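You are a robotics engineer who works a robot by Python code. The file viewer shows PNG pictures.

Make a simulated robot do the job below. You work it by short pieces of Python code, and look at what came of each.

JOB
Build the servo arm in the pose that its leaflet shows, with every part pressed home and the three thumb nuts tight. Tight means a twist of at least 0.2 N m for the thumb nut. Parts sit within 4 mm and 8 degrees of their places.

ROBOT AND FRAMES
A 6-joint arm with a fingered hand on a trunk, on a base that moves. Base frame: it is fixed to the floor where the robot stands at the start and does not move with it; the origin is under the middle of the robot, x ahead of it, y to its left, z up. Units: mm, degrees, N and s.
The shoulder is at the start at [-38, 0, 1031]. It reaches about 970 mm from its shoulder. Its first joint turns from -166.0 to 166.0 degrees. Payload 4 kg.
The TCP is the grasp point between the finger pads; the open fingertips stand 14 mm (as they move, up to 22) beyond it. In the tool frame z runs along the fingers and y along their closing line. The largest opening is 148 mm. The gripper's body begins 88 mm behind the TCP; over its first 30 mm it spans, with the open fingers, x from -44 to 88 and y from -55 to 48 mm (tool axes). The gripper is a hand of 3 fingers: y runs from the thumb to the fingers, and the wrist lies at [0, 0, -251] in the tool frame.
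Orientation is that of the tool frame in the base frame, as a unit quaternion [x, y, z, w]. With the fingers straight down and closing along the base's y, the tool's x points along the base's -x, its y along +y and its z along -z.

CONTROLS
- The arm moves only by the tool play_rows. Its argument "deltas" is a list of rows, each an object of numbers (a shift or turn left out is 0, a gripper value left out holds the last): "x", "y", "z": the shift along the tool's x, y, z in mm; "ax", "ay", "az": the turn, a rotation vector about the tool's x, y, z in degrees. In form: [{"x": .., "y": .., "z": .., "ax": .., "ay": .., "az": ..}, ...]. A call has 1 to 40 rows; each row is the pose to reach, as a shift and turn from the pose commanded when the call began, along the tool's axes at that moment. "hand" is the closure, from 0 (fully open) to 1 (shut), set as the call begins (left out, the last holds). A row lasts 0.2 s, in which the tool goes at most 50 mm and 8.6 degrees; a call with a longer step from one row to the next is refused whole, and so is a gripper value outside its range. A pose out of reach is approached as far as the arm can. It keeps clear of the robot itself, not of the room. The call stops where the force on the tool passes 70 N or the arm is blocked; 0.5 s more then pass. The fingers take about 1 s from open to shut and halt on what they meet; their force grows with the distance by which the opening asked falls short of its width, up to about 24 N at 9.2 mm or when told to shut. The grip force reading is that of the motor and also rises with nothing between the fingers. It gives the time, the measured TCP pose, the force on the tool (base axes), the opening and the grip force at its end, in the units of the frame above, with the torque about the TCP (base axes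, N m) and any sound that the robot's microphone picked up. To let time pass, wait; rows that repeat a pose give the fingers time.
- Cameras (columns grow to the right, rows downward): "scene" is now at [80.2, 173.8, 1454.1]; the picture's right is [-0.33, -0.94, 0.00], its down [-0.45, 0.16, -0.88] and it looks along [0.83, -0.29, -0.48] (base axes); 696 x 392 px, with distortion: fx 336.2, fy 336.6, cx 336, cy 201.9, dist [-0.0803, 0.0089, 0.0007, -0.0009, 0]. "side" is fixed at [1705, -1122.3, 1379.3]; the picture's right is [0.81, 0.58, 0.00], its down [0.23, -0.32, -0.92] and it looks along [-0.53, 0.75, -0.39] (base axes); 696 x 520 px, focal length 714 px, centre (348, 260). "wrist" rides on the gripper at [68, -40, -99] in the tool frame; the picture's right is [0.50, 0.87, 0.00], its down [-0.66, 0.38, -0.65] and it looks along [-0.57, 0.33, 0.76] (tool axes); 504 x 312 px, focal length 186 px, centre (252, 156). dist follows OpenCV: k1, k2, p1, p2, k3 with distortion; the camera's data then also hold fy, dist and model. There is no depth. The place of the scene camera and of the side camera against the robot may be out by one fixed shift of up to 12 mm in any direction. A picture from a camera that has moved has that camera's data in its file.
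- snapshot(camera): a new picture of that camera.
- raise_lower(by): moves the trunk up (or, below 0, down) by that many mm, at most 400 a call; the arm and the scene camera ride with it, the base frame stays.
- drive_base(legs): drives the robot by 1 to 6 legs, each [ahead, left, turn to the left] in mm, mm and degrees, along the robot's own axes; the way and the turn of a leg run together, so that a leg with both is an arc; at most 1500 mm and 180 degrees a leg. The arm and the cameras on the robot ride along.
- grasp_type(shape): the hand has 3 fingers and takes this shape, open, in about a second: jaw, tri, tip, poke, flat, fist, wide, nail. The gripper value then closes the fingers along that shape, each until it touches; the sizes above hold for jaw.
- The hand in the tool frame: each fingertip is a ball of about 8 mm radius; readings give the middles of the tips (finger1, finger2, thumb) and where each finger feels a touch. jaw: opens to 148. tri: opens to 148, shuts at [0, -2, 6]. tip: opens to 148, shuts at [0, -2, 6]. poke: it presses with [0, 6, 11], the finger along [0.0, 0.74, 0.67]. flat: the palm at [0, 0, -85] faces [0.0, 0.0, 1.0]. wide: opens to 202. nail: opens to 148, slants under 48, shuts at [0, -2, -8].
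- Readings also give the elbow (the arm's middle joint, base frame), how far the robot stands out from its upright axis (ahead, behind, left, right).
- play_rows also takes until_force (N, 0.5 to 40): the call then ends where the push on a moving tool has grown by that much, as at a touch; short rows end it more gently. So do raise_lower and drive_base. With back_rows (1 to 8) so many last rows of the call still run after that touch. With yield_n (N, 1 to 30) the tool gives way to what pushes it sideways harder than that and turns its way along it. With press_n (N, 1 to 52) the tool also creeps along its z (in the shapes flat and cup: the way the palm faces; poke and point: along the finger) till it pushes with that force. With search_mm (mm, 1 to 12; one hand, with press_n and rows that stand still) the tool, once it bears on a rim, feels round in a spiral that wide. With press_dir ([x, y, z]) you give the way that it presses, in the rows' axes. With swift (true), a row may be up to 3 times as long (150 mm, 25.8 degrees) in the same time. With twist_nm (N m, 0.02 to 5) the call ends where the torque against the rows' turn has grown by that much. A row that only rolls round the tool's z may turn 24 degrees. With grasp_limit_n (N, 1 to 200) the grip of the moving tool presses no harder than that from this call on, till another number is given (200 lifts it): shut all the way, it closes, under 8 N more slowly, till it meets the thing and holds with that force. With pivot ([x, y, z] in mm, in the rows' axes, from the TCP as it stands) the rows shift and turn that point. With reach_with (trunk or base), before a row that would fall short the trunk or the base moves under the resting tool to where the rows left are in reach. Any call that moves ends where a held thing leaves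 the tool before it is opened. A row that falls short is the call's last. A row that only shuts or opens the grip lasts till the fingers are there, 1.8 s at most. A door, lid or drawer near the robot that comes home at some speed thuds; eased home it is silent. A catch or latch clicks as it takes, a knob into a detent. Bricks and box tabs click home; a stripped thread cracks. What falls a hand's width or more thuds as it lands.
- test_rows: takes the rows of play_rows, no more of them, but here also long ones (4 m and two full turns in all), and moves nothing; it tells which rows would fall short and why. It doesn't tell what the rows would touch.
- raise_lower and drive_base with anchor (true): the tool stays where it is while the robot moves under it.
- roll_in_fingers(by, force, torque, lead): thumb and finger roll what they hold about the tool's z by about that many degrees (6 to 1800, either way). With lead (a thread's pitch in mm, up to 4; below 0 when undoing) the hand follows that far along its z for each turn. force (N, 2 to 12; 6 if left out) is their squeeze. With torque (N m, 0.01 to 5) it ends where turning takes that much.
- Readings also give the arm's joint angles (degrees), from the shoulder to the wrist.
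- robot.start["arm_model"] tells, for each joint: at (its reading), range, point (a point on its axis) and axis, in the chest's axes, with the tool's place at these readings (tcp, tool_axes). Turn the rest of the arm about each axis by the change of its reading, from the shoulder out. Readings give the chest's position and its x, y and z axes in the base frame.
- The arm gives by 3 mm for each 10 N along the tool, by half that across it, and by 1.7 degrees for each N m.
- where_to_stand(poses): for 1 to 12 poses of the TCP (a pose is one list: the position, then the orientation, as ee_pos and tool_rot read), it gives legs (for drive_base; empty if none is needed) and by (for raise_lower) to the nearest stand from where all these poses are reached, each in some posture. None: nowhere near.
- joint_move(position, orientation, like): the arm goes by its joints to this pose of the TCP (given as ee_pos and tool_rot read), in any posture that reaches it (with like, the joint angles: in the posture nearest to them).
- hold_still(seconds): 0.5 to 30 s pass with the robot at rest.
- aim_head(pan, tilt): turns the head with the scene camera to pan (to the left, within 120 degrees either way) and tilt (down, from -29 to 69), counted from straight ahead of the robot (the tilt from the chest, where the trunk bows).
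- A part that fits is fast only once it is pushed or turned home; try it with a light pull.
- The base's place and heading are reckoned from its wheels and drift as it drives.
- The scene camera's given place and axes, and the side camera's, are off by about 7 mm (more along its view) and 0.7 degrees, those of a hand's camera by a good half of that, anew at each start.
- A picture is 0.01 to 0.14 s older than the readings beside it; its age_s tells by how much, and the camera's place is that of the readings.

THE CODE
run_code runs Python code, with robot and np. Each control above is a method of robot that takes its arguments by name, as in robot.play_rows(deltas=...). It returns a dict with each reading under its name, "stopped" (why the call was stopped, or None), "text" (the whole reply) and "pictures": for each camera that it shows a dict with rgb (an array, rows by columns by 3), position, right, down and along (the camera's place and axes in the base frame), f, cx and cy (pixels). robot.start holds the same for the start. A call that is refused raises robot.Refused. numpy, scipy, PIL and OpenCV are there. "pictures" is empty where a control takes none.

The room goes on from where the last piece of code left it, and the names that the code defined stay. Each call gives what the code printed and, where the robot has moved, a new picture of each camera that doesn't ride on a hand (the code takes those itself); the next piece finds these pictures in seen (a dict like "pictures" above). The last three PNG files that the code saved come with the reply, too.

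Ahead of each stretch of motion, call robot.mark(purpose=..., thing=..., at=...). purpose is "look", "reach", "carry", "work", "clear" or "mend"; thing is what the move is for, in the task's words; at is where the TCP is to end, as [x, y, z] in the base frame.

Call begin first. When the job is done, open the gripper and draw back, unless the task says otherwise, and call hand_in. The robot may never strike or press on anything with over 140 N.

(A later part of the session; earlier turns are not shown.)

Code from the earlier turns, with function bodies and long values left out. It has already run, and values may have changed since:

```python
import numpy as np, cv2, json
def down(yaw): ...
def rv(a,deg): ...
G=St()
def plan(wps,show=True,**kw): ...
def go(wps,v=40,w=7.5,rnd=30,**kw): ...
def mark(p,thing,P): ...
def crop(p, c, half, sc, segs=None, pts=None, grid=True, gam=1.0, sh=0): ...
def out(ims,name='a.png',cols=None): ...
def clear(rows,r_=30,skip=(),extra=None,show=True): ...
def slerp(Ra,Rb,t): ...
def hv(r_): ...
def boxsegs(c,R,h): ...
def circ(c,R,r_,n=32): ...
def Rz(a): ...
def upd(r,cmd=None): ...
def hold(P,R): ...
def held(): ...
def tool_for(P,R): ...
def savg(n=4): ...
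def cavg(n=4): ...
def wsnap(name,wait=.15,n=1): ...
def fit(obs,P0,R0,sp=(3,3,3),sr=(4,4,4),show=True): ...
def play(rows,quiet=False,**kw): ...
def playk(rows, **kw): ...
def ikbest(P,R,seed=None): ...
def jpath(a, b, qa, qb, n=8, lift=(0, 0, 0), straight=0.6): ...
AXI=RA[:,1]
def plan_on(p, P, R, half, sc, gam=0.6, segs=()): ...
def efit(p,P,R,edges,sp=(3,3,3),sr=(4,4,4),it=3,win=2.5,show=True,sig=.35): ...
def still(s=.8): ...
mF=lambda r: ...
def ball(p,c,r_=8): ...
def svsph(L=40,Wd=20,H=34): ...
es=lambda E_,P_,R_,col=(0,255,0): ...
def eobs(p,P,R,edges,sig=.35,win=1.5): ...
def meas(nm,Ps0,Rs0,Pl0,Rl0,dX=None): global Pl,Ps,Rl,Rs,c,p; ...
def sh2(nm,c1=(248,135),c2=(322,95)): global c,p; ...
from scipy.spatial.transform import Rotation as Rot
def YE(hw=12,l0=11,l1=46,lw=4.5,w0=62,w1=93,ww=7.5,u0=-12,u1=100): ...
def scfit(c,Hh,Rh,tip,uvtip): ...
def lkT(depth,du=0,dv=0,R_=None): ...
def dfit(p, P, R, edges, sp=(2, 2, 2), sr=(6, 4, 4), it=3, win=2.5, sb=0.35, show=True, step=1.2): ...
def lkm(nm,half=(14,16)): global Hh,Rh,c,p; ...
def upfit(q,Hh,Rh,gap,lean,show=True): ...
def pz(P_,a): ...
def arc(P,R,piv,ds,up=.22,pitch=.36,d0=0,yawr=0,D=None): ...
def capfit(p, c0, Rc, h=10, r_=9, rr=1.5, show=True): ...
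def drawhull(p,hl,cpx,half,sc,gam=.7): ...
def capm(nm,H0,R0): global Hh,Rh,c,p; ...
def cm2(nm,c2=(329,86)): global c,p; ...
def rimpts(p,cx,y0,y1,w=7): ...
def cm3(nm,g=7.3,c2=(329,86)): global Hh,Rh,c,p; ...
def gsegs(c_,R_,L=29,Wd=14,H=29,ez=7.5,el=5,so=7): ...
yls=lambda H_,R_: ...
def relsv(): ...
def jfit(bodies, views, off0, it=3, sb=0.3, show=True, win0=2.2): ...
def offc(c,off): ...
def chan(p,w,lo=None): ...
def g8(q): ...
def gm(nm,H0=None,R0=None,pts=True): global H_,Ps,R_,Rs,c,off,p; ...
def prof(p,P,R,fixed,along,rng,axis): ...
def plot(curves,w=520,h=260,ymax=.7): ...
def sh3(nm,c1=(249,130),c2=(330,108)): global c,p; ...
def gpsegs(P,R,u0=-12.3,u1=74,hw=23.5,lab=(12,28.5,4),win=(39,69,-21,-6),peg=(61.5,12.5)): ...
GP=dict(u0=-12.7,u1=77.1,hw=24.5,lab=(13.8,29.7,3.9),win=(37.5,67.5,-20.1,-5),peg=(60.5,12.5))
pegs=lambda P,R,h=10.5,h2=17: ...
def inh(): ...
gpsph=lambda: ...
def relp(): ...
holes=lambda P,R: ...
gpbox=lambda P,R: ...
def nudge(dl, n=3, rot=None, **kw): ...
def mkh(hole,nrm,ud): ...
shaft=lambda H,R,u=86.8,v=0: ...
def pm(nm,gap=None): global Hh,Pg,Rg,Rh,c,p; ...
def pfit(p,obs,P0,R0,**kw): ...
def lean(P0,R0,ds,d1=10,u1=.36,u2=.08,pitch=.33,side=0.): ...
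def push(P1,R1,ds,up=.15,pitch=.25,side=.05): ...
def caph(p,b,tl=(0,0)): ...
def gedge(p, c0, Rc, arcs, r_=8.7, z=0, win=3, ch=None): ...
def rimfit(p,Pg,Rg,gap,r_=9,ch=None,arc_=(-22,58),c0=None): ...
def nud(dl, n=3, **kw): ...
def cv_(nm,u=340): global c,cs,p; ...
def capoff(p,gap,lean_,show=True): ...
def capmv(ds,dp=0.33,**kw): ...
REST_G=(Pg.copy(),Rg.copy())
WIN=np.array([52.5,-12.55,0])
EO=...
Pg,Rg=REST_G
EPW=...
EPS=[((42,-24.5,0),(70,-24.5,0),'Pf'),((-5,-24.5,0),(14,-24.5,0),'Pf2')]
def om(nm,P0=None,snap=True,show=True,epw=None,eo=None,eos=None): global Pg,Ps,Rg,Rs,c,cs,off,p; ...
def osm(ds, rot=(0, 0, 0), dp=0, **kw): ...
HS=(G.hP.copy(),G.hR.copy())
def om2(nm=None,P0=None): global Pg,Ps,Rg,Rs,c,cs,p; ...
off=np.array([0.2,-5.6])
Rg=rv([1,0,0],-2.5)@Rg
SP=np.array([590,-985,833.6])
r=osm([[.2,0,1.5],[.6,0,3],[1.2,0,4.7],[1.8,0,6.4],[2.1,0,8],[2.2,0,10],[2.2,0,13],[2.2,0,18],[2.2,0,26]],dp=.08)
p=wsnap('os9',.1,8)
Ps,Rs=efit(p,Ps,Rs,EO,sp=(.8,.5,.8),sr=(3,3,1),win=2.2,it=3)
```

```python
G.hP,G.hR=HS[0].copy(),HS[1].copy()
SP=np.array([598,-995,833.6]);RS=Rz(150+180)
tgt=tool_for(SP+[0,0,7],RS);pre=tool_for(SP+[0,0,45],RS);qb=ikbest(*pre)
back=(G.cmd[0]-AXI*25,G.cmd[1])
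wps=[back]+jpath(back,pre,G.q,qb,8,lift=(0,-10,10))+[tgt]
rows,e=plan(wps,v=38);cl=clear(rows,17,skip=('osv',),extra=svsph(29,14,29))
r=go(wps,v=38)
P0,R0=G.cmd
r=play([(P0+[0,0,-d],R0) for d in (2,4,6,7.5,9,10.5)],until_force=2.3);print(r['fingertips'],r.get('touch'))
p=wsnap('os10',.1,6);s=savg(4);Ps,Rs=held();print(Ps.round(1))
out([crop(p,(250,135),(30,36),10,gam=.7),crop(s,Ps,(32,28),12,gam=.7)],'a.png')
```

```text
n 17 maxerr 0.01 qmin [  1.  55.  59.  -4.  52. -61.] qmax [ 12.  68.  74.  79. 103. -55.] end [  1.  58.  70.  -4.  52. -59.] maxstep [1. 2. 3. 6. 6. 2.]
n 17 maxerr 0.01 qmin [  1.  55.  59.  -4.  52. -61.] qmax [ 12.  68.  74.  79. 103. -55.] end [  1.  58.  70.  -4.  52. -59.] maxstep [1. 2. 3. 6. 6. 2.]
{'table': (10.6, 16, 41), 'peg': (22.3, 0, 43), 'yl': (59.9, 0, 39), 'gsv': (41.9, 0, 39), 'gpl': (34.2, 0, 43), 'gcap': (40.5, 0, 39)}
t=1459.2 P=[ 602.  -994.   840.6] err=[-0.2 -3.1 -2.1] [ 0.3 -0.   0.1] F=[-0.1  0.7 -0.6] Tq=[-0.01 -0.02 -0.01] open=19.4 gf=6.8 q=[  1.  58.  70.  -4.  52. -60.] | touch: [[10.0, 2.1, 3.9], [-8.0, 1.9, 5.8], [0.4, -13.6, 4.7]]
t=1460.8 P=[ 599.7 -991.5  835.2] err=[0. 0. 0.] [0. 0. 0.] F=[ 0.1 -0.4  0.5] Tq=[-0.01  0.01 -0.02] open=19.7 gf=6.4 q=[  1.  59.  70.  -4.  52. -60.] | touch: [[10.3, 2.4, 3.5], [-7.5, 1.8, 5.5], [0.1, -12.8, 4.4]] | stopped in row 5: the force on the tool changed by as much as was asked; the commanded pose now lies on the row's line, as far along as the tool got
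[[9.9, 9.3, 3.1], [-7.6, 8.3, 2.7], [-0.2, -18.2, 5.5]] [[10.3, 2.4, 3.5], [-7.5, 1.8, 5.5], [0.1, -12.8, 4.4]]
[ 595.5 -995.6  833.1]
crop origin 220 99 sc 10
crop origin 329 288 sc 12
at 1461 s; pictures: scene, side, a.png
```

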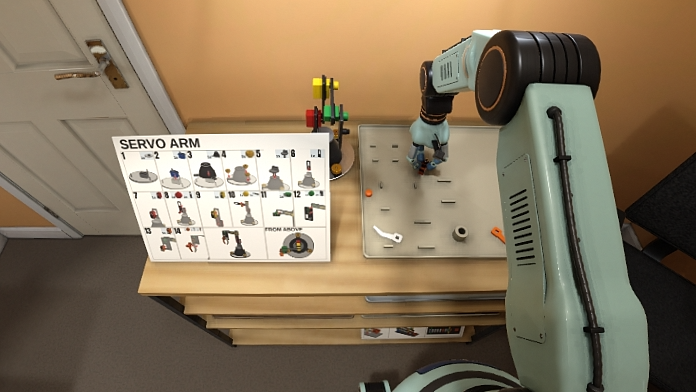

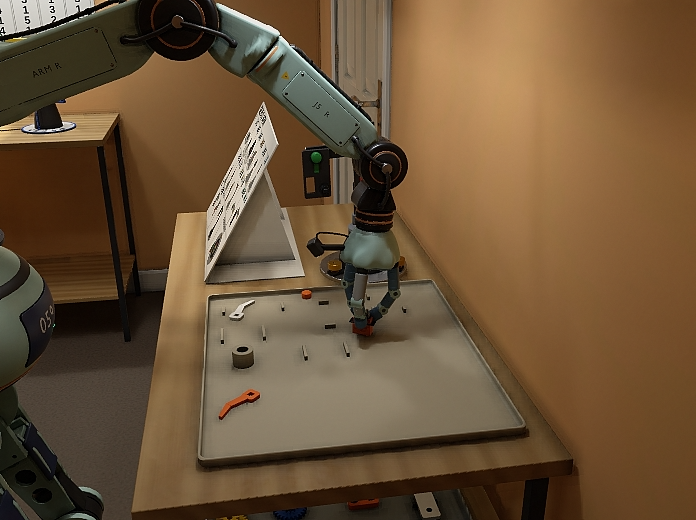

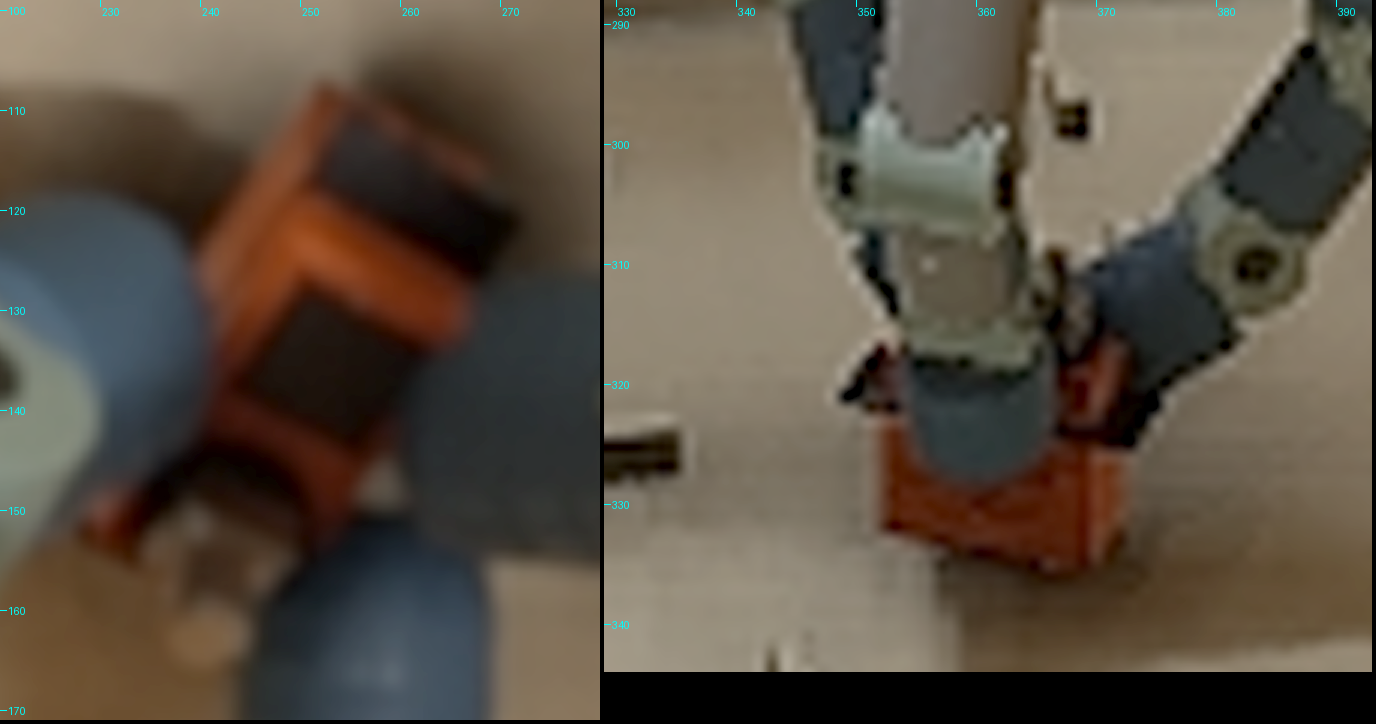

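```python
Ps=np.r_[Ps[:2],833.2];Rs=RS.copy();SH_=Ps+Rs@[6.8,0,0];Rn=down(150+270)
print(np.degrees(Rot.from_matrix(Rn@G.R.T).magnitude()))
r=play([G.cmd],hand=hv(28))
P0,R0=G.cmd
r=play([(P0+[0,0,8],R0),(np.r_[(P0[:2]+SH_[:2])/2,854],slerp(R0,Rn,.5)),(np.r_[SH_[:2],862],Rn)])
cmd=G.cmd;r=robot.grasp_type(shape='nail');G.shape='nail';upd(r);G.cmd=cmd
p=wsnap('os11',.15,10)
EOF=[((-12.8,-3.5,.3),(-12.8,3.5,.3),'lab0'),((-2.25,-3.5,.3),(-2.25,3.5,.3),'lab1'),((-11,5.3,.3),(-4,5.3,.3),'lab+'),((-11,-5.5,.3),(-4,-5.5,.3),'lab-'),((-12,-7,-29),(10,-7,-29),'bot-'),((-14.2,-5,-7),(-14.2,5,-7),'earin'),((-12,7,0),(2,7,0),'s+')]
Ps,Rs=efit(p,Ps,Rs,EOF,sp=(3,3,1),sr=(.2,.2,4),win=3,it=4);print(np.degrees(np.arctan2(Rs[1,0],Rs[0,0])))
ssq=lambda P,R,so=6.8:[circ(P+R@[so,0,2],R,6)]+boxsegs(P+R@[so,0,4.5],R,[3.9,3.9,2.5])[:1]+[circ(P+R@[so,0,13],R,3.1)]
out([crop(p,(255,122),(24,30),14,gam=.7),crop(p,(255,122),(24,30),14,gam=.7,segs=gsegs(Ps,Rs)[:2]+ssq(Ps,Rs)+es(EOF,Ps,Rs,(0,255,255)))],'a.png')
```

```text
6.281029116313327
t=1461.8 P=[ 599.8 -991.4  834.8] err=[ 0.1  0.1 -0.4] [-0.   0.2  0.1] F=[0.5 0.2 0.1] Tq=[ 0.01 -0.01 -0.01] open=40.4 gf=0.1 q=[  1.  59.  70.  -4.  52. -60.] | mean force: [-0.12, 0.03, 0.39]
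t=1462.9 P=[ 602.  -999.3  862.4] err=[ 0.6 -0.4  0.4] [0.1 0.1 0.1] F=[ 0.7  0.3 -1. ] Tq=[ 0.01 -0.06  0.03] open=40.2 gf=0.0 q=[  3.  53.  78.   0.  45. -64.]
efit P [ 595.36 -997.18  835.24] d [-0.15 -1.63  2.04 -0.07  0.03 -0.28] +- [0.62 0.12 1.2  0.21 0.2  0.74] rms 0.14 22
-30.283383378245244
crop origin 231 92 sc 14
crop origin 231 92 sc 14
at 1464 s; pictures: scene, side, a.png
```

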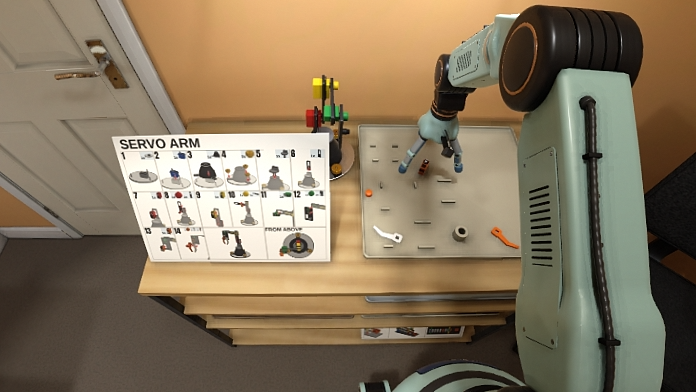

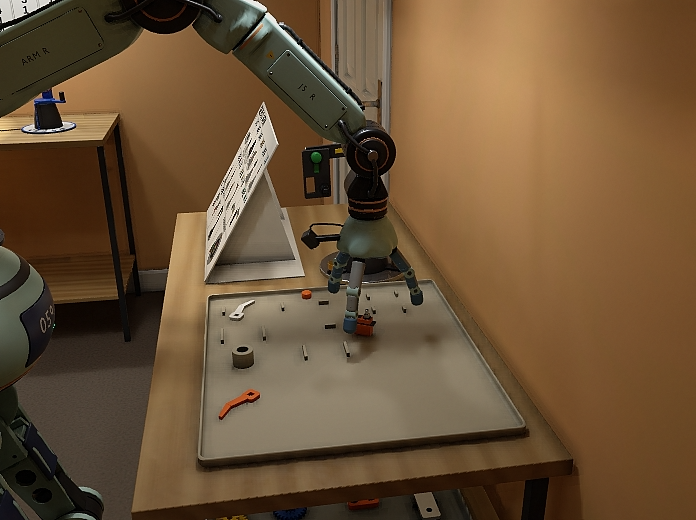

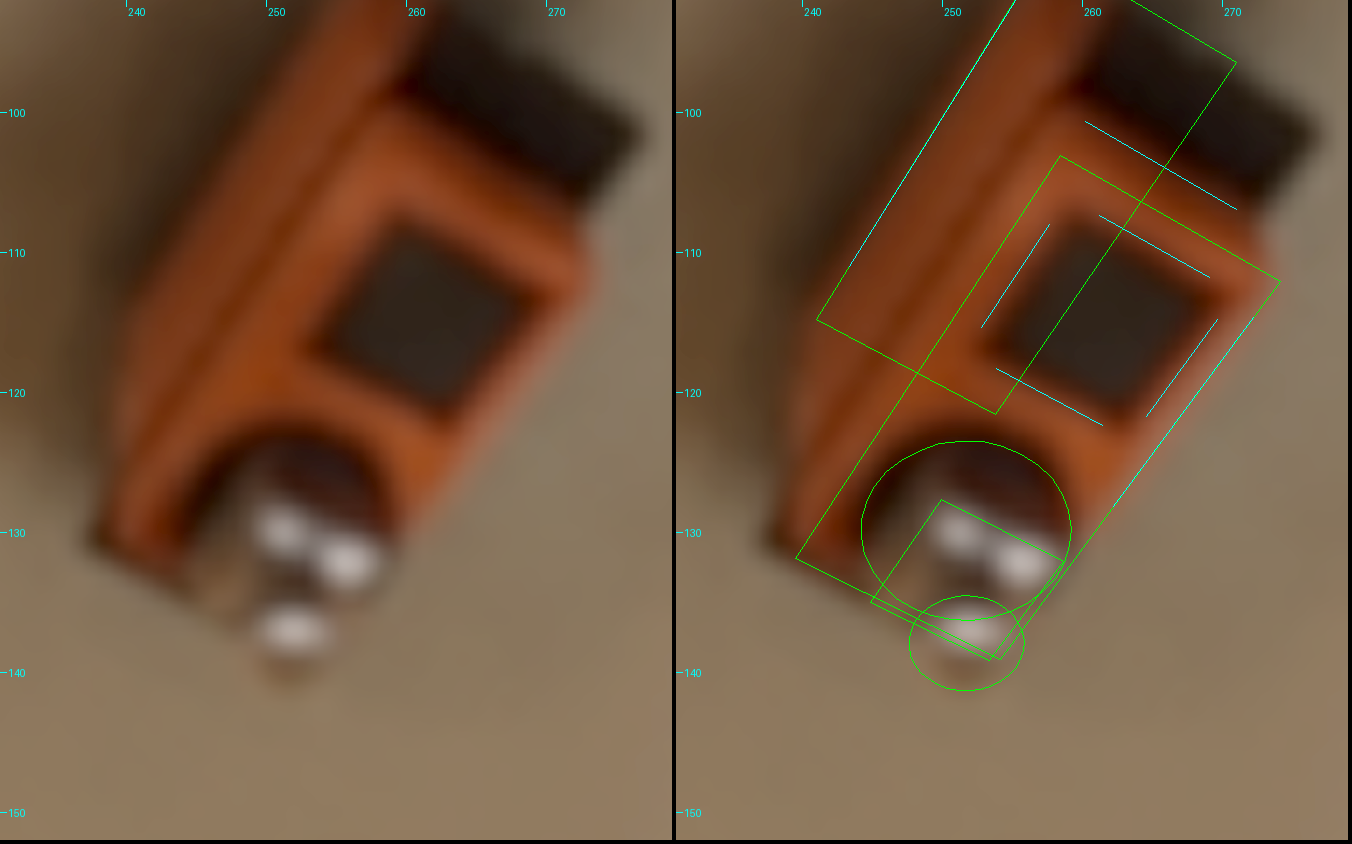

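```python
SH_=Ps+Rs@[6.8,0,0]+[-.4,0,0];mark('reach','orange servo',np.r_[SH_[:2],836.5])
r=play([(np.r_[SH_[:2],z],Rn) for z in (861,860,859,858,855)],hand=1-15/148,grasp_limit_n=10);print(r['fingertips'])
r=play([(np.r_[SH_[:2],z],Rn) for z in (850,845,841,838,835.5,833.5,831.5)],until_force=2.2);print(r['fingertips'],r.get('touch'))
p=wsnap('os12',.1,8)
out([crop(p,(255,140),(26,30),13,gam=.7),crop(p,(255,140),(26,30),13,gam=.7,segs=gsegs(Ps,Rs)[:2]+ssq(Ps,Rs)+[np.array([G.P,G.P-G.R[:,2]*13])])],'a.png')
```

```text
t=1465.4 P=[  602.  -1001.6   855.1] err=[ 1.2 -1.   0.1] [0.  0.3 0.1] F=[ 0.4  0.8 -0.5] Tq=[ 0.02 -0.02  0.01] open=67.0 gf=0.1 q=[  3.  54.  78.   0.  44. -64.]
[[29.7, 16.3, -4.6], [-28.9, 16.0, -4.5], [-0.5, -47.2, 5.6]]
t=1467.4 P=[ 599.9 -999.2  833.3] err=[-0.9  1.4  1.8] [0.1 0.1 0.1] F=[ 0.4 -0.   1.7] Tq=[ 0.01 -0.   -0.02] open=14.6 gf=0.1 q=[  3.  56.  77.   0.  42. -64.] | touch: [[13.1, 8.1, -1.0], [-8.8, 6.7, -1.4], -]
[[13.0, 7.2, -8.2], [-13.6, 8.6, -8.6], [-0.1, -15.3, -8.2]] [[13.1, 8.1, -1.0], [-8.8, 6.7, -1.4], None]
crop origin 229 110 sc 13
crop origin 229 110 sc 13
at 1467 s; pictures: scene, side, a.png
```

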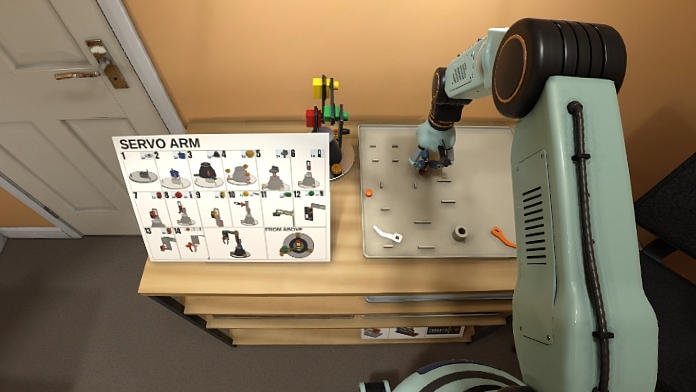

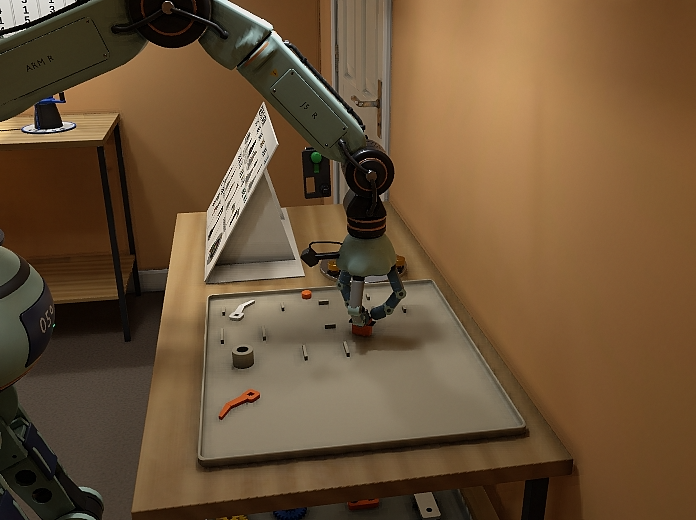

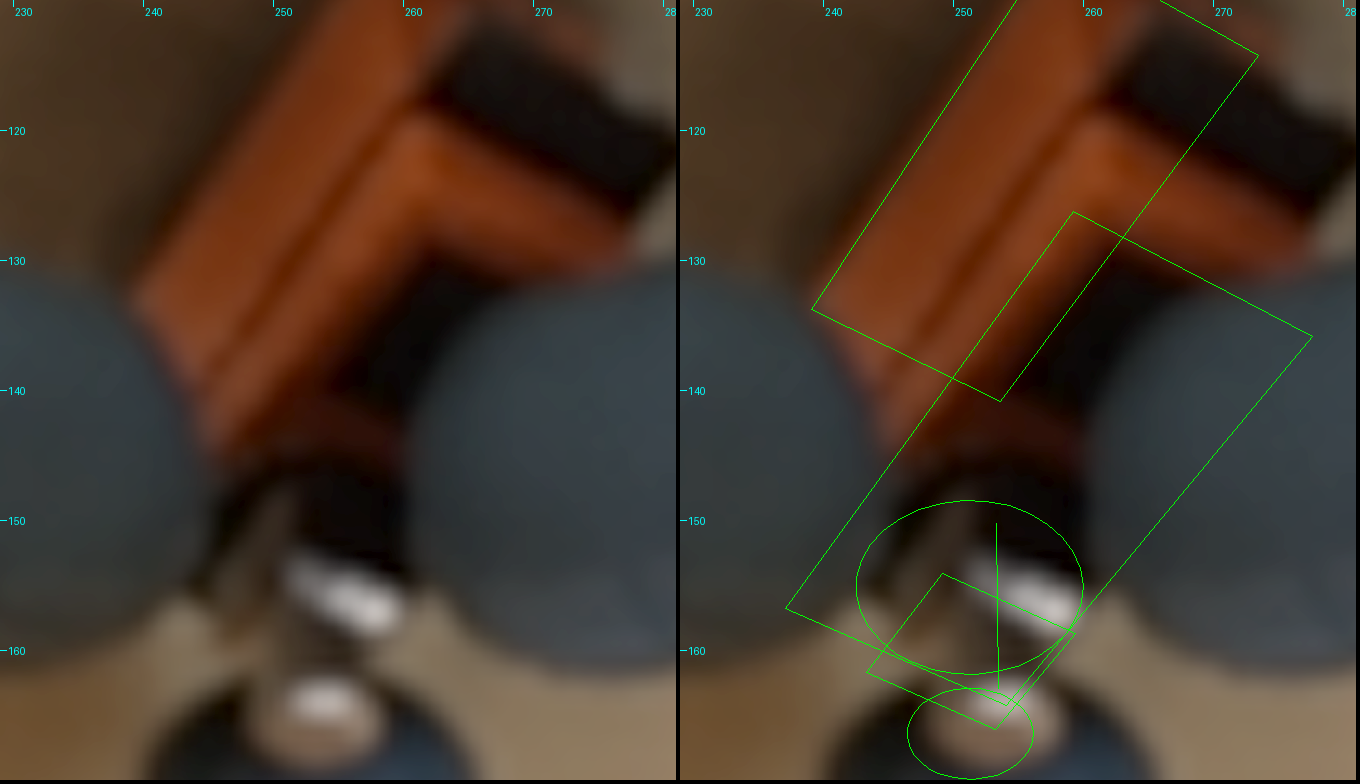

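```python
P0=np.r_[G.P[:2]*.5+SH_[:2]*.5,835.9]
r=playk([(P0,Rn)]);r=playk([(P0,Rn)]*3,hand=1,grasp_limit_n=10);print(r['fingertips'],r.get('touch'))
mark('carry','orange servo',REST_G[0]+REST_G[1]@(WIN+[6.8,0,12]))
r=play([(P0+[0,0,d],Rn) for d in (3,8,14)]);print(r['fingertips'],r.get('touch'))
p=wsnap('os13',.1,8);s=savg(4)
Ps=G.P+G.R@[6.8,0,2.5];Rs=G.R@np.diag([-1,1,-1.])
out([crop(p,(260,135),(28,36),11,gam=.7),crop(p,(260,135),(28,36),11,gam=.7,segs=gsegs(Ps,Rs)[:2]+ssq(Ps,Rs)),crop(s,Ps,(26,24),12,gam=.7)],'a.png',cols=2)
```

```text
t=1467.9 P=[  601.4 -1000.5   834.9] err=[ 1.  -0.6 -1. ] [ 0.  -0.3 -0.5] F=[ 0.1 -0.  -0.1] Tq=[ 0.02 -0.02  0.04] open=15.0 gf=0.0 q=[  3.  56.  78.   0.  42. -64.]
t=1469.3 P=[  601.5 -1000.5   835.3] err=[ 1.1 -0.6 -0.6] [ 0.  -0.3 -0.5] F=[-0.4  0.6  0.3] Tq=[-0.03  0.   -0.01] open=6.2 gf=6.9 q=[  3.  56.  78.   0.  42. -64.] | mean force: [0.16, -0.18, 1.05] | touch: [[5.9, 3.8, -0.8], [-6.1, 2.9, -1.2], [0.2, -5.7, -1.3]]
[[11.1, 6.1, -7.8], [-11.0, 6.3, -7.6], [0.4, -11.7, -8.0]] [[5.9, 3.8, -0.8], [-6.1, 2.9, -1.2], [0.2, -5.7, -1.3]]
t=1470.3 P=[  601.9 -1001.6   848.1] err=[ 1.5 -1.7 -1.8] [ 0.  -0.3 -0.5] F=[-0.  -0.4 -0.2] Tq=[-0.02  0.02  0.01] open=5.9 gf=7.1 q=[  3.  54.  78.   0.  43. -64.] | touch: [[6.2, 4.6, -1.1], [-5.9, 2.8, -1.2], [-0.7, -6.6, -0.9]]
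[[9.9, 6.0, -8.3], [-11.0, 6.3, -7.6], [0.4, -11.7, -8.0]] [[6.2, 4.6, -1.1], [-5.9, 2.8, -1.2], [-0.7, -6.6, -0.9]]
crop origin 232 99 sc 11
crop origin 232 99 sc 11
crop origin 336 286 sc 12
at 1470 s; pictures: scene, side, a.png
```

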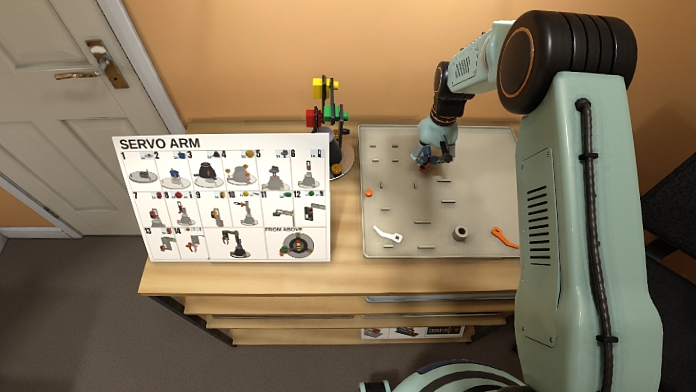

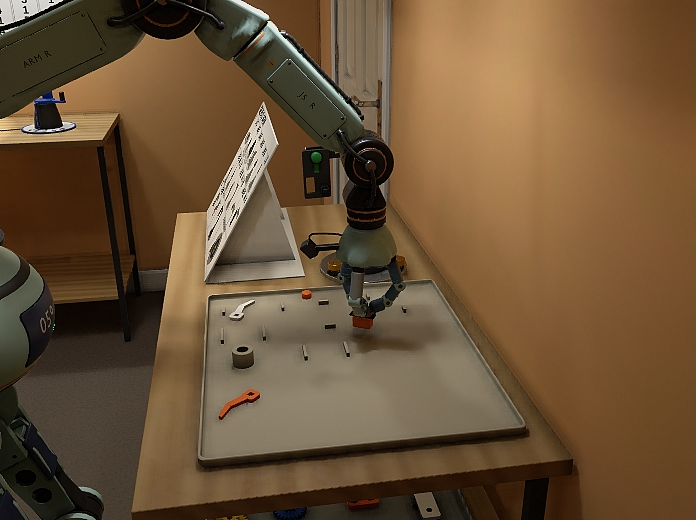

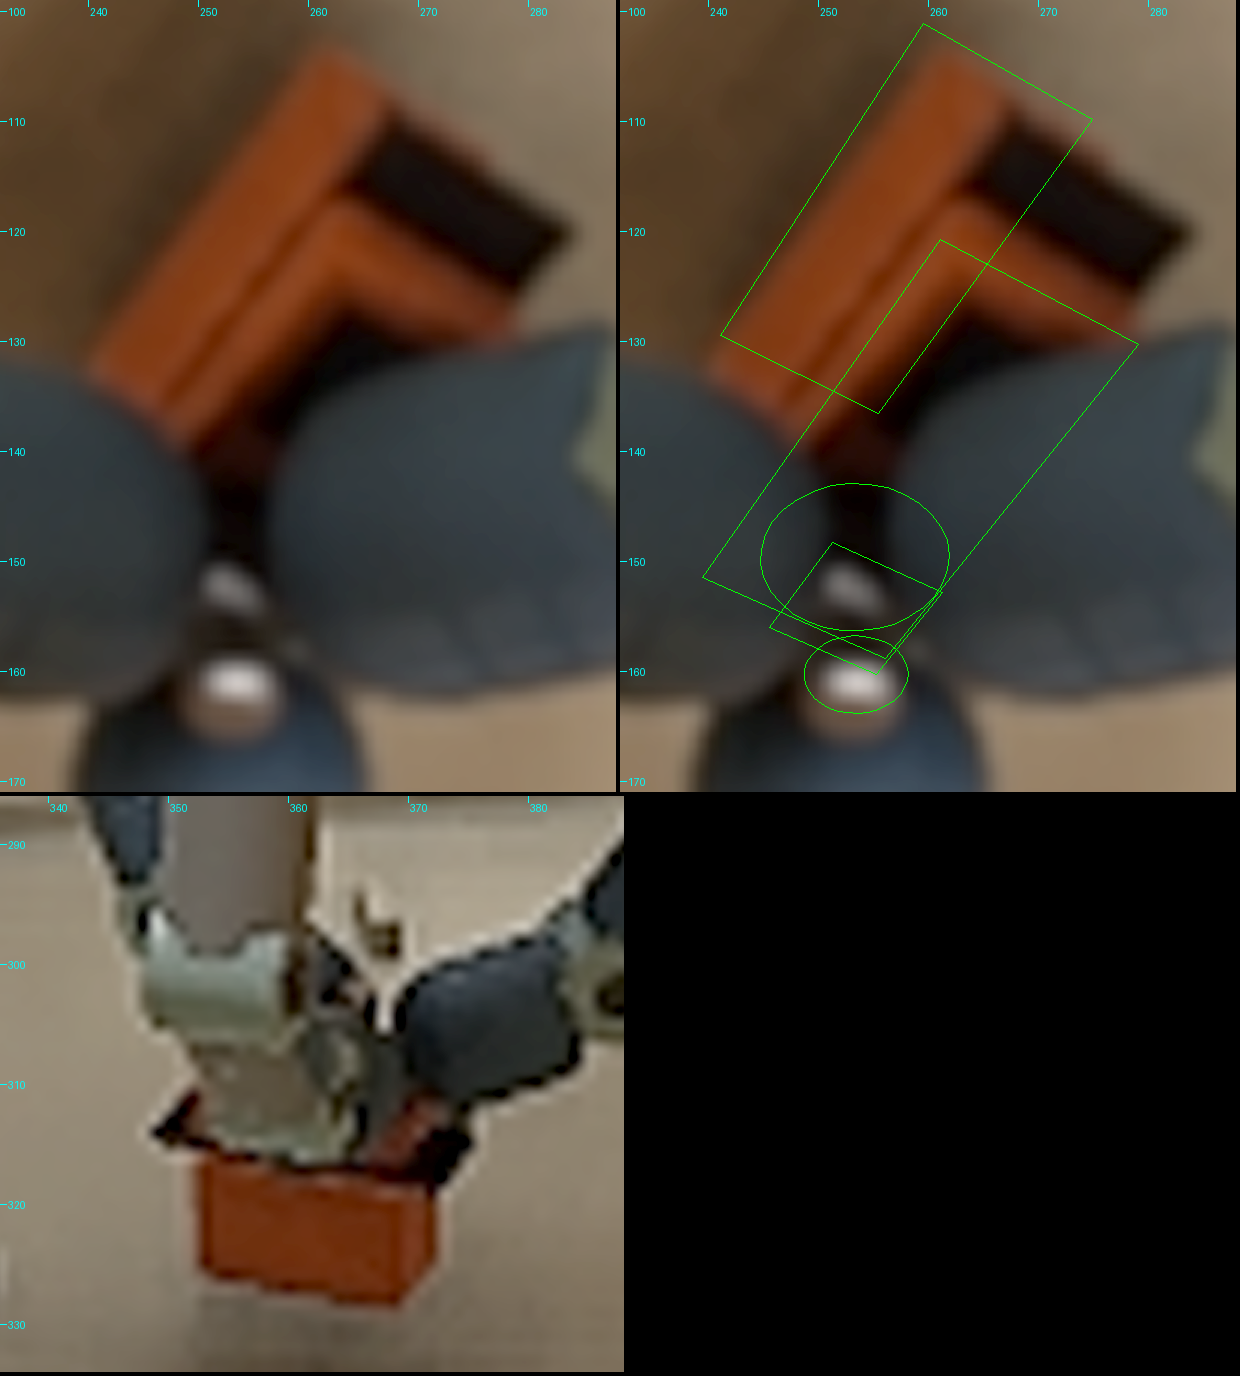

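```python
EO2=[((-12,-7,-29),(12,-7,-29),'bot-'),((-14.5,-6,-29),(-14.5,-2,-29),'botend'),((-14.2,-5,-7),(-14.2,5,-7),'earin'),((-12.8,-4,.3),(-12.8,-1,.3),'lab0'),((-11,-5.5,.3),(-5,-5.5,.3),'lab-'),((-18.5,7,-7),(-16,7,-7),'ear+')]
def sfit(p,P0,R0,show=True):
    P,R=fit(eobs(p,P0,R0,EO2,win=2)+[(p,np.array([6.8,0,13]),*PINPX,.5)],P0,R0,sp=(.7,.7,.5),sr=(5,5,5),show=False)
    P,R=fit(eobs(p,P,R,EO2,win=1.5)+[(p,np.array([6.8,0,13]),*PINPX,.5)],P,R,sp=(.5,.5,.4),sr=(5,5,5),show=False)
    hold(P,R);print('in hand',G.hP.round(2),'boss',(G.hP+G.hR@[6.8,0,1.5]).round(2),'tilt',np.degrees(G.hR[:2,2]).round(1),'roll',np.degrees(G.hR[1,0]).round(1));return P,R
PINPX=(253.3,162.3)
Ps=G.P+G.R@[6.8,.3,.6];Rs=G.R@Rz(3)@np.diag([-1,1,-1.])
Ps,Rs=sfit(p,Ps,Rs);Ps,Rs=sfit(p,Ps,Rs);pa=p
F=still(2.0);print(G.r['fingertips'],G.r['grip_force'])
p=wsnap('os14',.05,8);Ps,Rs=sfit(p,*held())
out([crop(pa,(260,135),(28,36),11,gam=.7,segs=gsegs(Ps,Rs)[:2]+ssq(Ps,Rs)),crop(p,(260,135),(28,36),11,gam=.7,segs=es(EO2,Ps,Rs))],'a.png',cols=2)
```

```text
in hand [7.12 0.18 0.58] boss [ 0.34 -0.19 -0.98] tilt [ 0.5 -1.2] roll -2.9
in hand [7.18 0.12 0.45] boss [ 0.41 -0.26 -1.12] tilt [ 0.7 -1.3] roll -3.0
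mean F (T) [ 0.04  0.08 -0.23] P [  601.9 -1001.6   848.3] [[6.0, 3.2, -1.0], [-6.5, 2.7, -0.9], [-0.4, -6.1, -0.3]] 6.4
[[10.9, 6.1, -8.5], [-9.8, 5.9, -8.0], [0.4, -11.7, -8.0]] 7.1
in hand [ 7.45 -0.27  0.23] boss [ 0.68 -0.4  -1.38] tilt [ 1.  -0.9] roll -0.9
crop origin 232 99 sc 11
crop origin 232 99 sc 11
at 1472 s; pictures: scene, side, a.png
```

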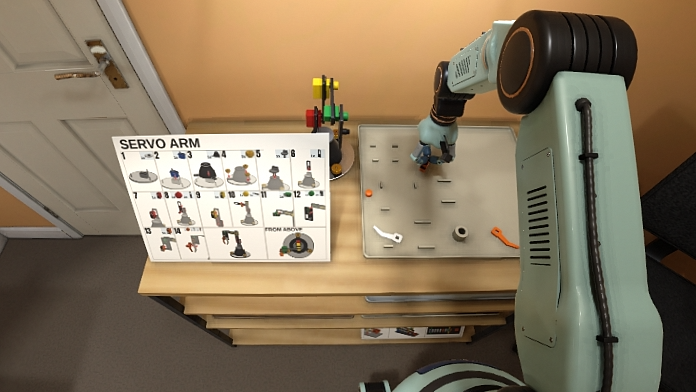

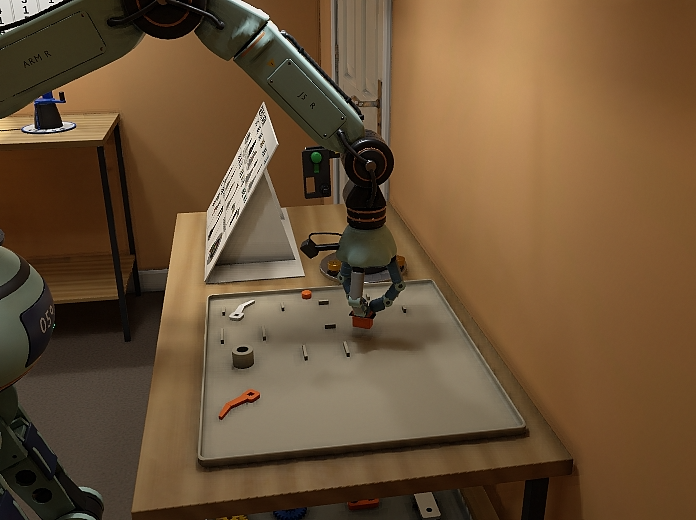

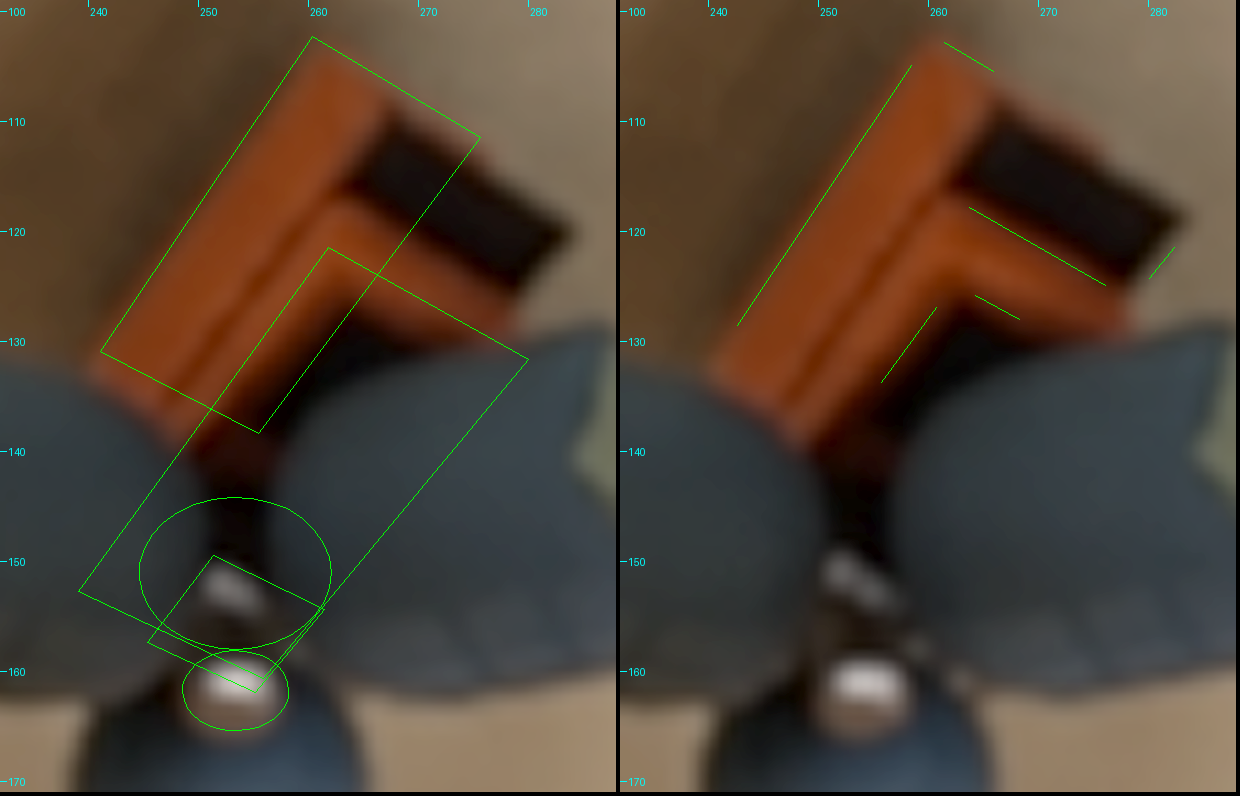

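```python
Pg,Rg=REST_G[0]+[-.8,-.8,.3],REST_G[1]
tgt=tool_for(Pg+Rg@(WIN+[0,0,38]),Rg);pre=(tgt[0]+Rg[:,2]*32,tgt[1]);print(tgt[0].round(1))
up=(G.P+[0,0,25],G.cmd[1]);qa=ikbest(*up);qb=ikbest(*pre)
wps=[up]+jpath(up,pre,qa,qb,8,lift=(0,-10,10))+[tgt]
rows,e=plan(wps,v=34,w=6.5);cl=clear(rows,12,skip=('osv',),extra=svsph(29,14,29))
assert min(v[0] for v in cl.values())>5
r=go(wps,v=34,w=6.5);print(r['fingertips'],r.get('touch'))
p=wsnap('os15',.2,10);c=cavg(8);cs=offc(c,off);Ps,Rs=held()
out([crop(p,(260,125),(38,45),10,gam=.6,segs=gpsegs(Pg,Rg,**GP)+es(EO2,Ps,Rs,(0,255,255))),crop(cs,(350,132),(18,22),18,gam=.8)],'a.png')
```

```text
[ 545.2 -808.3  982.9]
n 20 maxerr 0.0 qmin [  3.  52.  68.   0.  44. -66.] qmax [ 13.  65.  83.  82.  98. -58.] end [  9.  65.  83.  82.  97. -66.] maxstep [2. 1. 2. 5. 5. 2.]
n 20 maxerr 0.0 qmin [  3.  52.  68.   0.  44. -66.] qmax [ 13.  65.  83.  82.  98. -58.] end [  9.  65.  83.  82.  97. -66.] maxstep [2. 1. 2. 5. 5. 2.]
{'table': (33.7, 0, 39), 'leaflet': (57.6, 19, 43), 'peg': (10.7, 19, 43), 'yl': (42.1, 19, 39), 'gsv': (33.2, 19, 39), 'gpl': (10.8, 19, 41), 'gcap': (29.2, 19, 39)}
t=1476.7 P=[ 543.9 -806.1  985.1] err=[-1.3  2.3  2.2] [-0.3  0.3  0.2] F=[ 0.9 -0.4 -0.1] Tq=[0.   0.01 0.  ] open=6.4 gf=6.8 q=[  9.  64.  83.  82.  97. -65.] | touch: [[3.4, 3.9, -3.0], [-3.8, 2.8, -1.5], [-2.6, -5.0, -2.1]]
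[[9.4, 4.9, -8.6], [-9.0, 6.1, -8.6], [-0.2, -10.7, -8.9]] [[3.4, 3.9, -3.0], [-3.8, 2.8, -1.5], [-2.6, -5.0, -2.1]]
crop origin 222 80 sc 10
crop origin 332 110 sc 18
at 1477 s; pictures: scene, side, a.png
```

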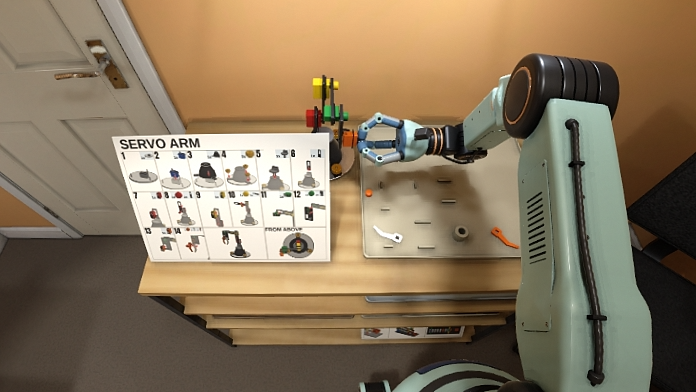

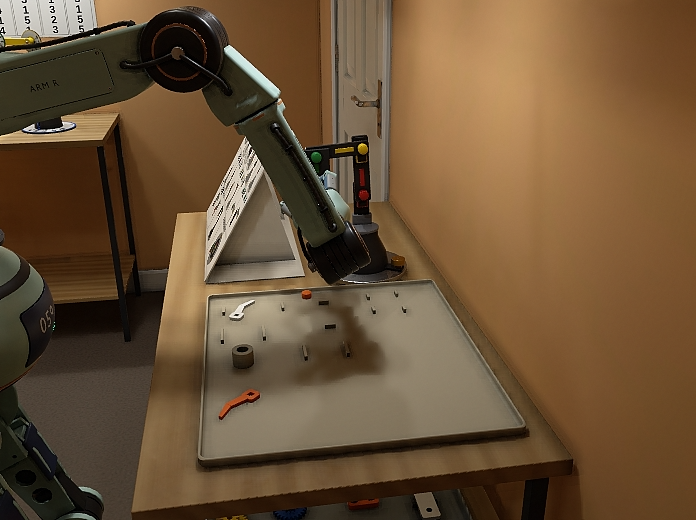

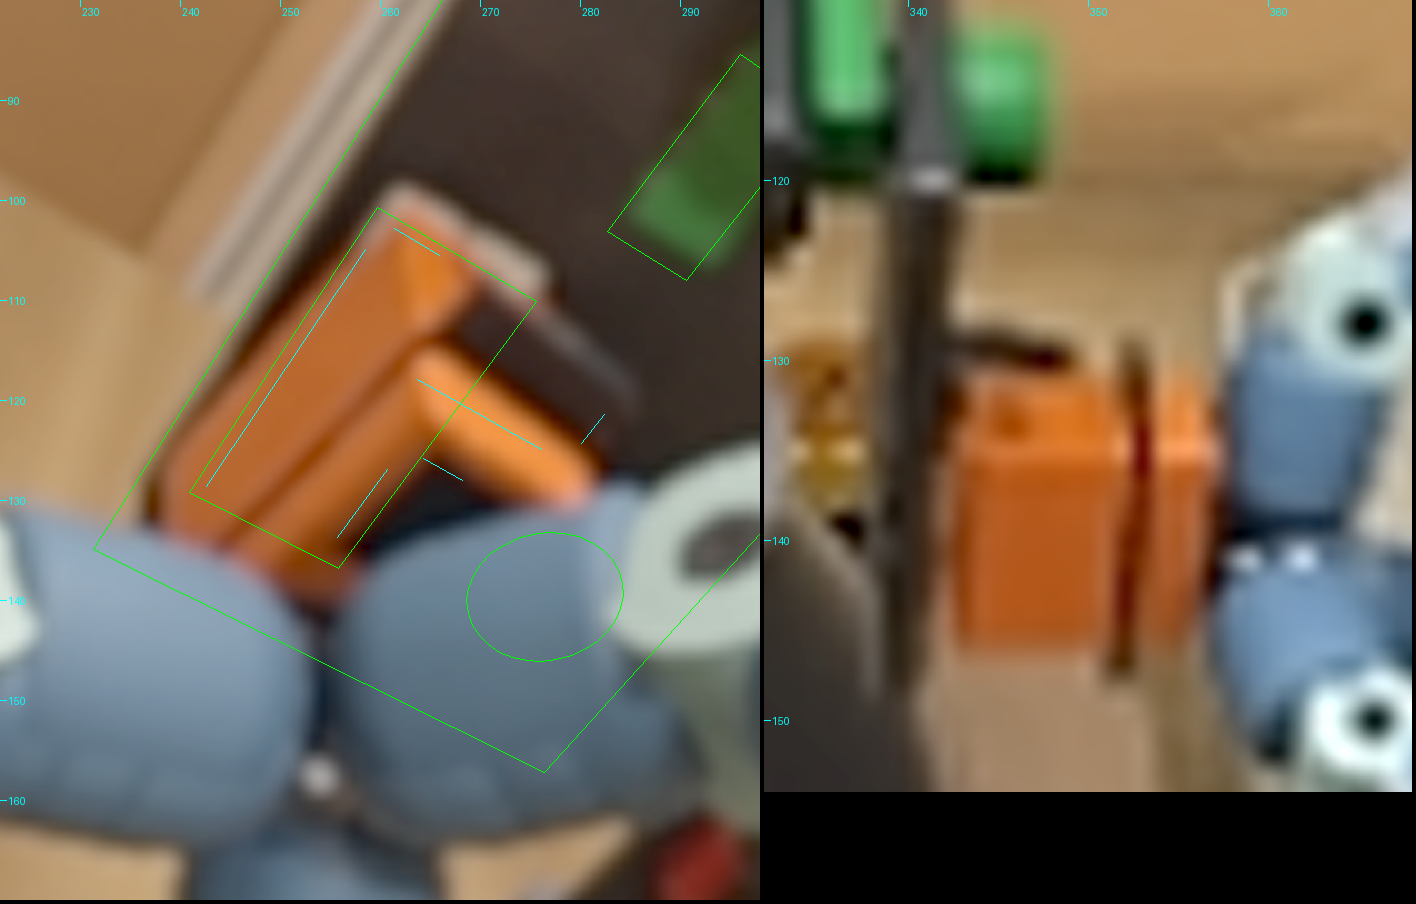

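```python
Pg,Rg=efit(p,Pg+Rg@[-2,1,0],Rg,[e for e in EPW if e[2] not in ('w-',)],sp=(3,1.5,3),sr=(.3,.7,.3),win=3,it=4)
Ps=G.P+G.R@[6.8,1,3];Rs=G.R@Rz(11)@np.diag([-1,1,-1.])
ob=[(p,np.array(m,float),u,v,.6) for m,u,v in [((-14.5,-7,-29),262.5,101),((14.5,-7,-29),237.7,127.5),((-14.3,-7,-7.5),264,113.7),((-14.2,7,-7),281,127),((-19.5,7,-8.5),285.7,119.5),((-12.8,-5.5,.3),264,123.7),((6.8,0,13),254,158.5)]]
Ps,Rs=fit(ob,Ps,Rs,sp=(1,1,1.5),sr=(8,8,8))
EO3=[((-12,-7,-29),(12,-7,-29),'bot-'),((-14.5,-6,-29),(-14.5,-2,-29),'botend'),((-14.2,-5,-7),(-14.2,5,-7),'earin'),((-12.8,-4,.3),(-12.8,1,.3),'lab0'),((-11,-5.5,.3),(-5,-5.5,.3),'lab-'),((-18.5,7,-7),(-16,7,-7),'ear+'),((14.5,-7,-27),(14.5,-7,-22),'low')]
EOS3=[((-8,-7,-29),(12,-7,-29),'Srear'),((-14.5,7,-17),(-14.5,7,-11),'Sfar'),((-14.5,-7,-27),(-14.5,-7,-11),'Smid'),((14.5,-7,-27),(14.5,-7,-12),'Snear'),((-14.5,-5,0),(-14.5,5,0),'Stop'),((-12,-7,0),(-2,-7,0),'Stop2')]
hold(Ps,Rs);print(G.hP.round(2),np.degrees(G.hR[:2,2]).round(1),np.degrees(G.hR[1,0]).round(1))
off=np.array([0.2,-5.6]);epw3=[e for e in EPW if e[2] not in ('w-',)]
B,off=jfit([(Pg,Rg,(2,2,2),(.7,.7,.7)),(Ps,Rs,(.7,.7,.7),(2,2,1.5))],[(p,0,0,epw3),(p,0,1,EO3),(c,1,0,EPS),(c,1,1,EOS3)],off,win0=1.6)
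(Pg,Rg),(Ps,Rs)=B;hold(Ps,Rs);cs=offc(c,off)
def orel(): print('in hand',G.hP.round(2),np.degrees(G.hR[:2,2]).round(1),np.degrees(G.hR[1,0]).round(1),'| servo vs plate rot',np.degrees(Rot.from_matrix(Rg.T@Rs).as_rotvec()).round(1),'bottom vs window (down,right,front)',(Rg.T@(Ps-Rs[:,2]*29-Pg)-WIN).round(2))
orel()
out([crop(p,(262,120),(30,28),12,gam=.6,segs=gpsegs(Pg,Rg,**GP)+es(EO3,Ps,Rs,(0,255,255))),crop(cs,(348,135),(16,18),18,gam=.8,segs=es(EPS,Pg,Rg)+es(EOS3,Ps,Rs,(0,255,255)))],'a.png',cols=2)
```

```text
efit P [ 554.88 -774.26 1046.95] d [-1.5  -2.65  0.84 -0.01  0.31 -0.02] +- [0.26 0.63 0.21 0.3  0.26 0.3 ] rms 0.11 38
fit P [ 543.5 -803.8  993. ] d [-1.  -0.6  1.  -1.9 -2.4  1.2] +- [0.4 0.8 0.4 0.9 1.2 0.9] res [0.4 1.3 1.  1.6 1.1 1.9 0.3]
[7.83 0.05 2.47] [1.9 1.3] -8.6
 body 0 [ 0.1  0.1 -0.4  0.   0.2  0.1] +- [0.3 0.3 0.8 0.6 0.5 0.2]
 body 1 [-0.8 -0.3  0.4 -0.9  1.3 -0.1] +- [0.4 0.3 0.7 0.6 0.8 0.4]
 off [-0.69 -4.86] lab+:-0.1(15) lab-:0.0(15) lab1:-0.0(6) s-:0.1(44) w0:0.0(13) bot-:-0.0(25) botend:-0.4(5) ear+:-0.9(4) earin:1.0(12) lab-:0.1(4) lab0:-0.6(6) low:0.4(3) Pf:0.1(7) Pf2:-0.0(5) Sfar:-0.2(3) Smid:-0.1(6) Snear:0.4(5) Srear:-0.5(5) Stop:-0.1(3) Stop2:0.1(3)
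in hand [ 8.71 -0.12  2.1 ] [0.4 2.1] -8.7 | servo vs plate rot [-3.2 -0.2 -7.9] bottom vs window (down,right,front) [-0.68 -2.12  2.77]
crop origin 232 92 sc 12
crop origin 332 117 sc 18
at 1477 s; pictures: a.png
```

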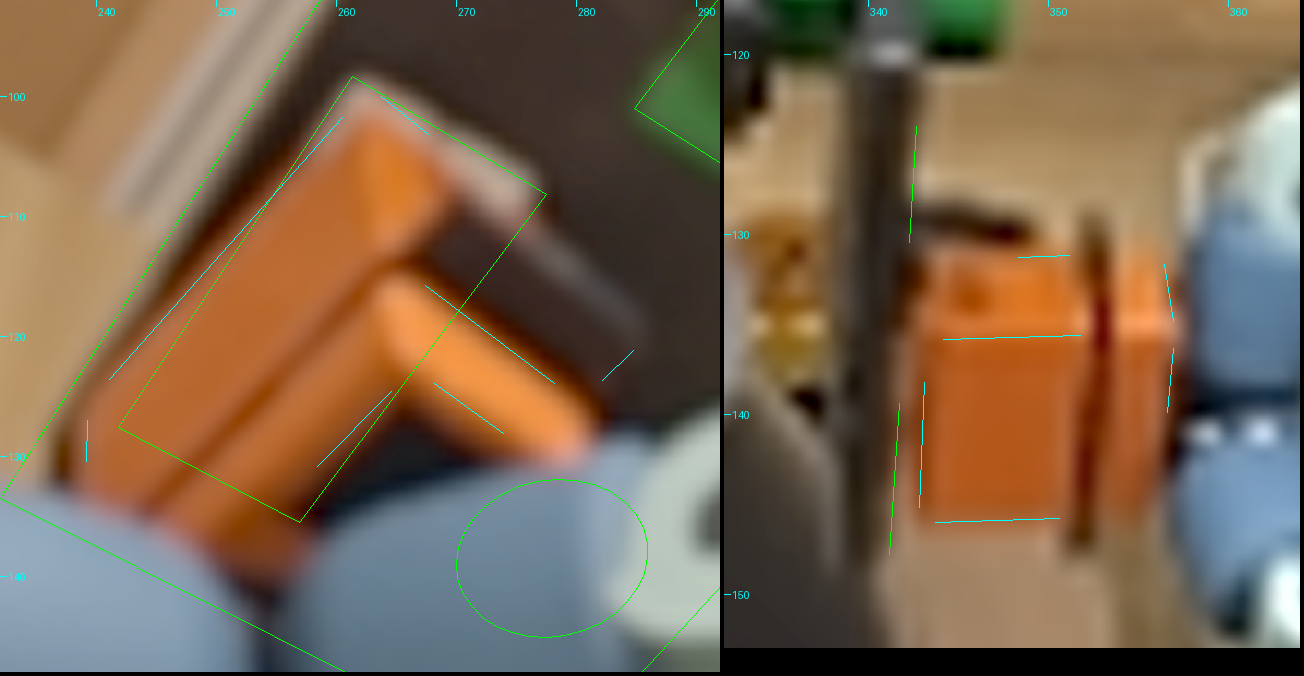

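```python
HS2=(G.hP.copy(),G.hR.copy())
r=osm([[0,.7,.4],[0,1.4,.5],[0,1.9,.3]],rot=(2.5,0,8.2));print(r.get('touch'))
p=wsnap('os16',.2,10);c=cavg(8);cs=offc(c,off)
Pg,Rg=efit(p,Pg,Rg,epw3,sp=(3,1,3),sr=(.3,.7,.3),win=3,it=4);Ps,Rs=held();orel()
Rv=Rg@np.diag([-1,-1,1.])
def ov():
    out([plan_on(p,Pg+Rg@(WIN+[-1,0,0]),Rv,(16,19),17,.6),plan_on(p,Pg+Rg@(WIN+[-1,0,0]),Rv,(16,19),17,.6,segs=[gpsegs(Pg,Rg,**GP)[3],(gsegs(Ps,Rs)[1],(0,255,255))]+es(EO3,Ps,Rs,(255,0,0))),crop(cs,(346,135),(16,16),18,gam=.8),crop(p,(262,120),(30,28),10,gam=.6)],'a.png',cols=2)
ov()
```

```text
t=1477.4 P=[ 545.1 -809.   982.7] err=[-0.5 -2.6 -2.7] [-0. -0. -0.] F=[ 0.4  0.6 -0.2] Tq=[ 0.    0.03 -0.04] open=6.4 gf=7.1 q=[  9.  64.  86.  84.  96. -75.] | touch: [[3.4, 4.5, -2.4], [-4.0, 3.8, -2.1], [-1.0, -3.7, -2.5]]
[[3.4, 4.5, -2.4], [-4.0, 3.8, -2.1], [-1.0, -3.7, -2.5]]
efit P [ 553.03 -778.88 1046.55] d [-1.96 -5.   -0.26 -0.04 -0.11 -0.06] +- [0.35 0.67 3.02 0.3  0.28 0.31] rms 0.14 31
in hand [ 8.71 -0.12  2.1 ] [0.4 2.1] -8.7 | servo vs plate rot [-0.7 -0.2  0.2] bottom vs window (down,right,front) [1.87 1.03 0.65]
crop origin 330 119 sc 18
crop origin 232 92 sc 10
at 1477 s; pictures: scene, side, a.png
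```

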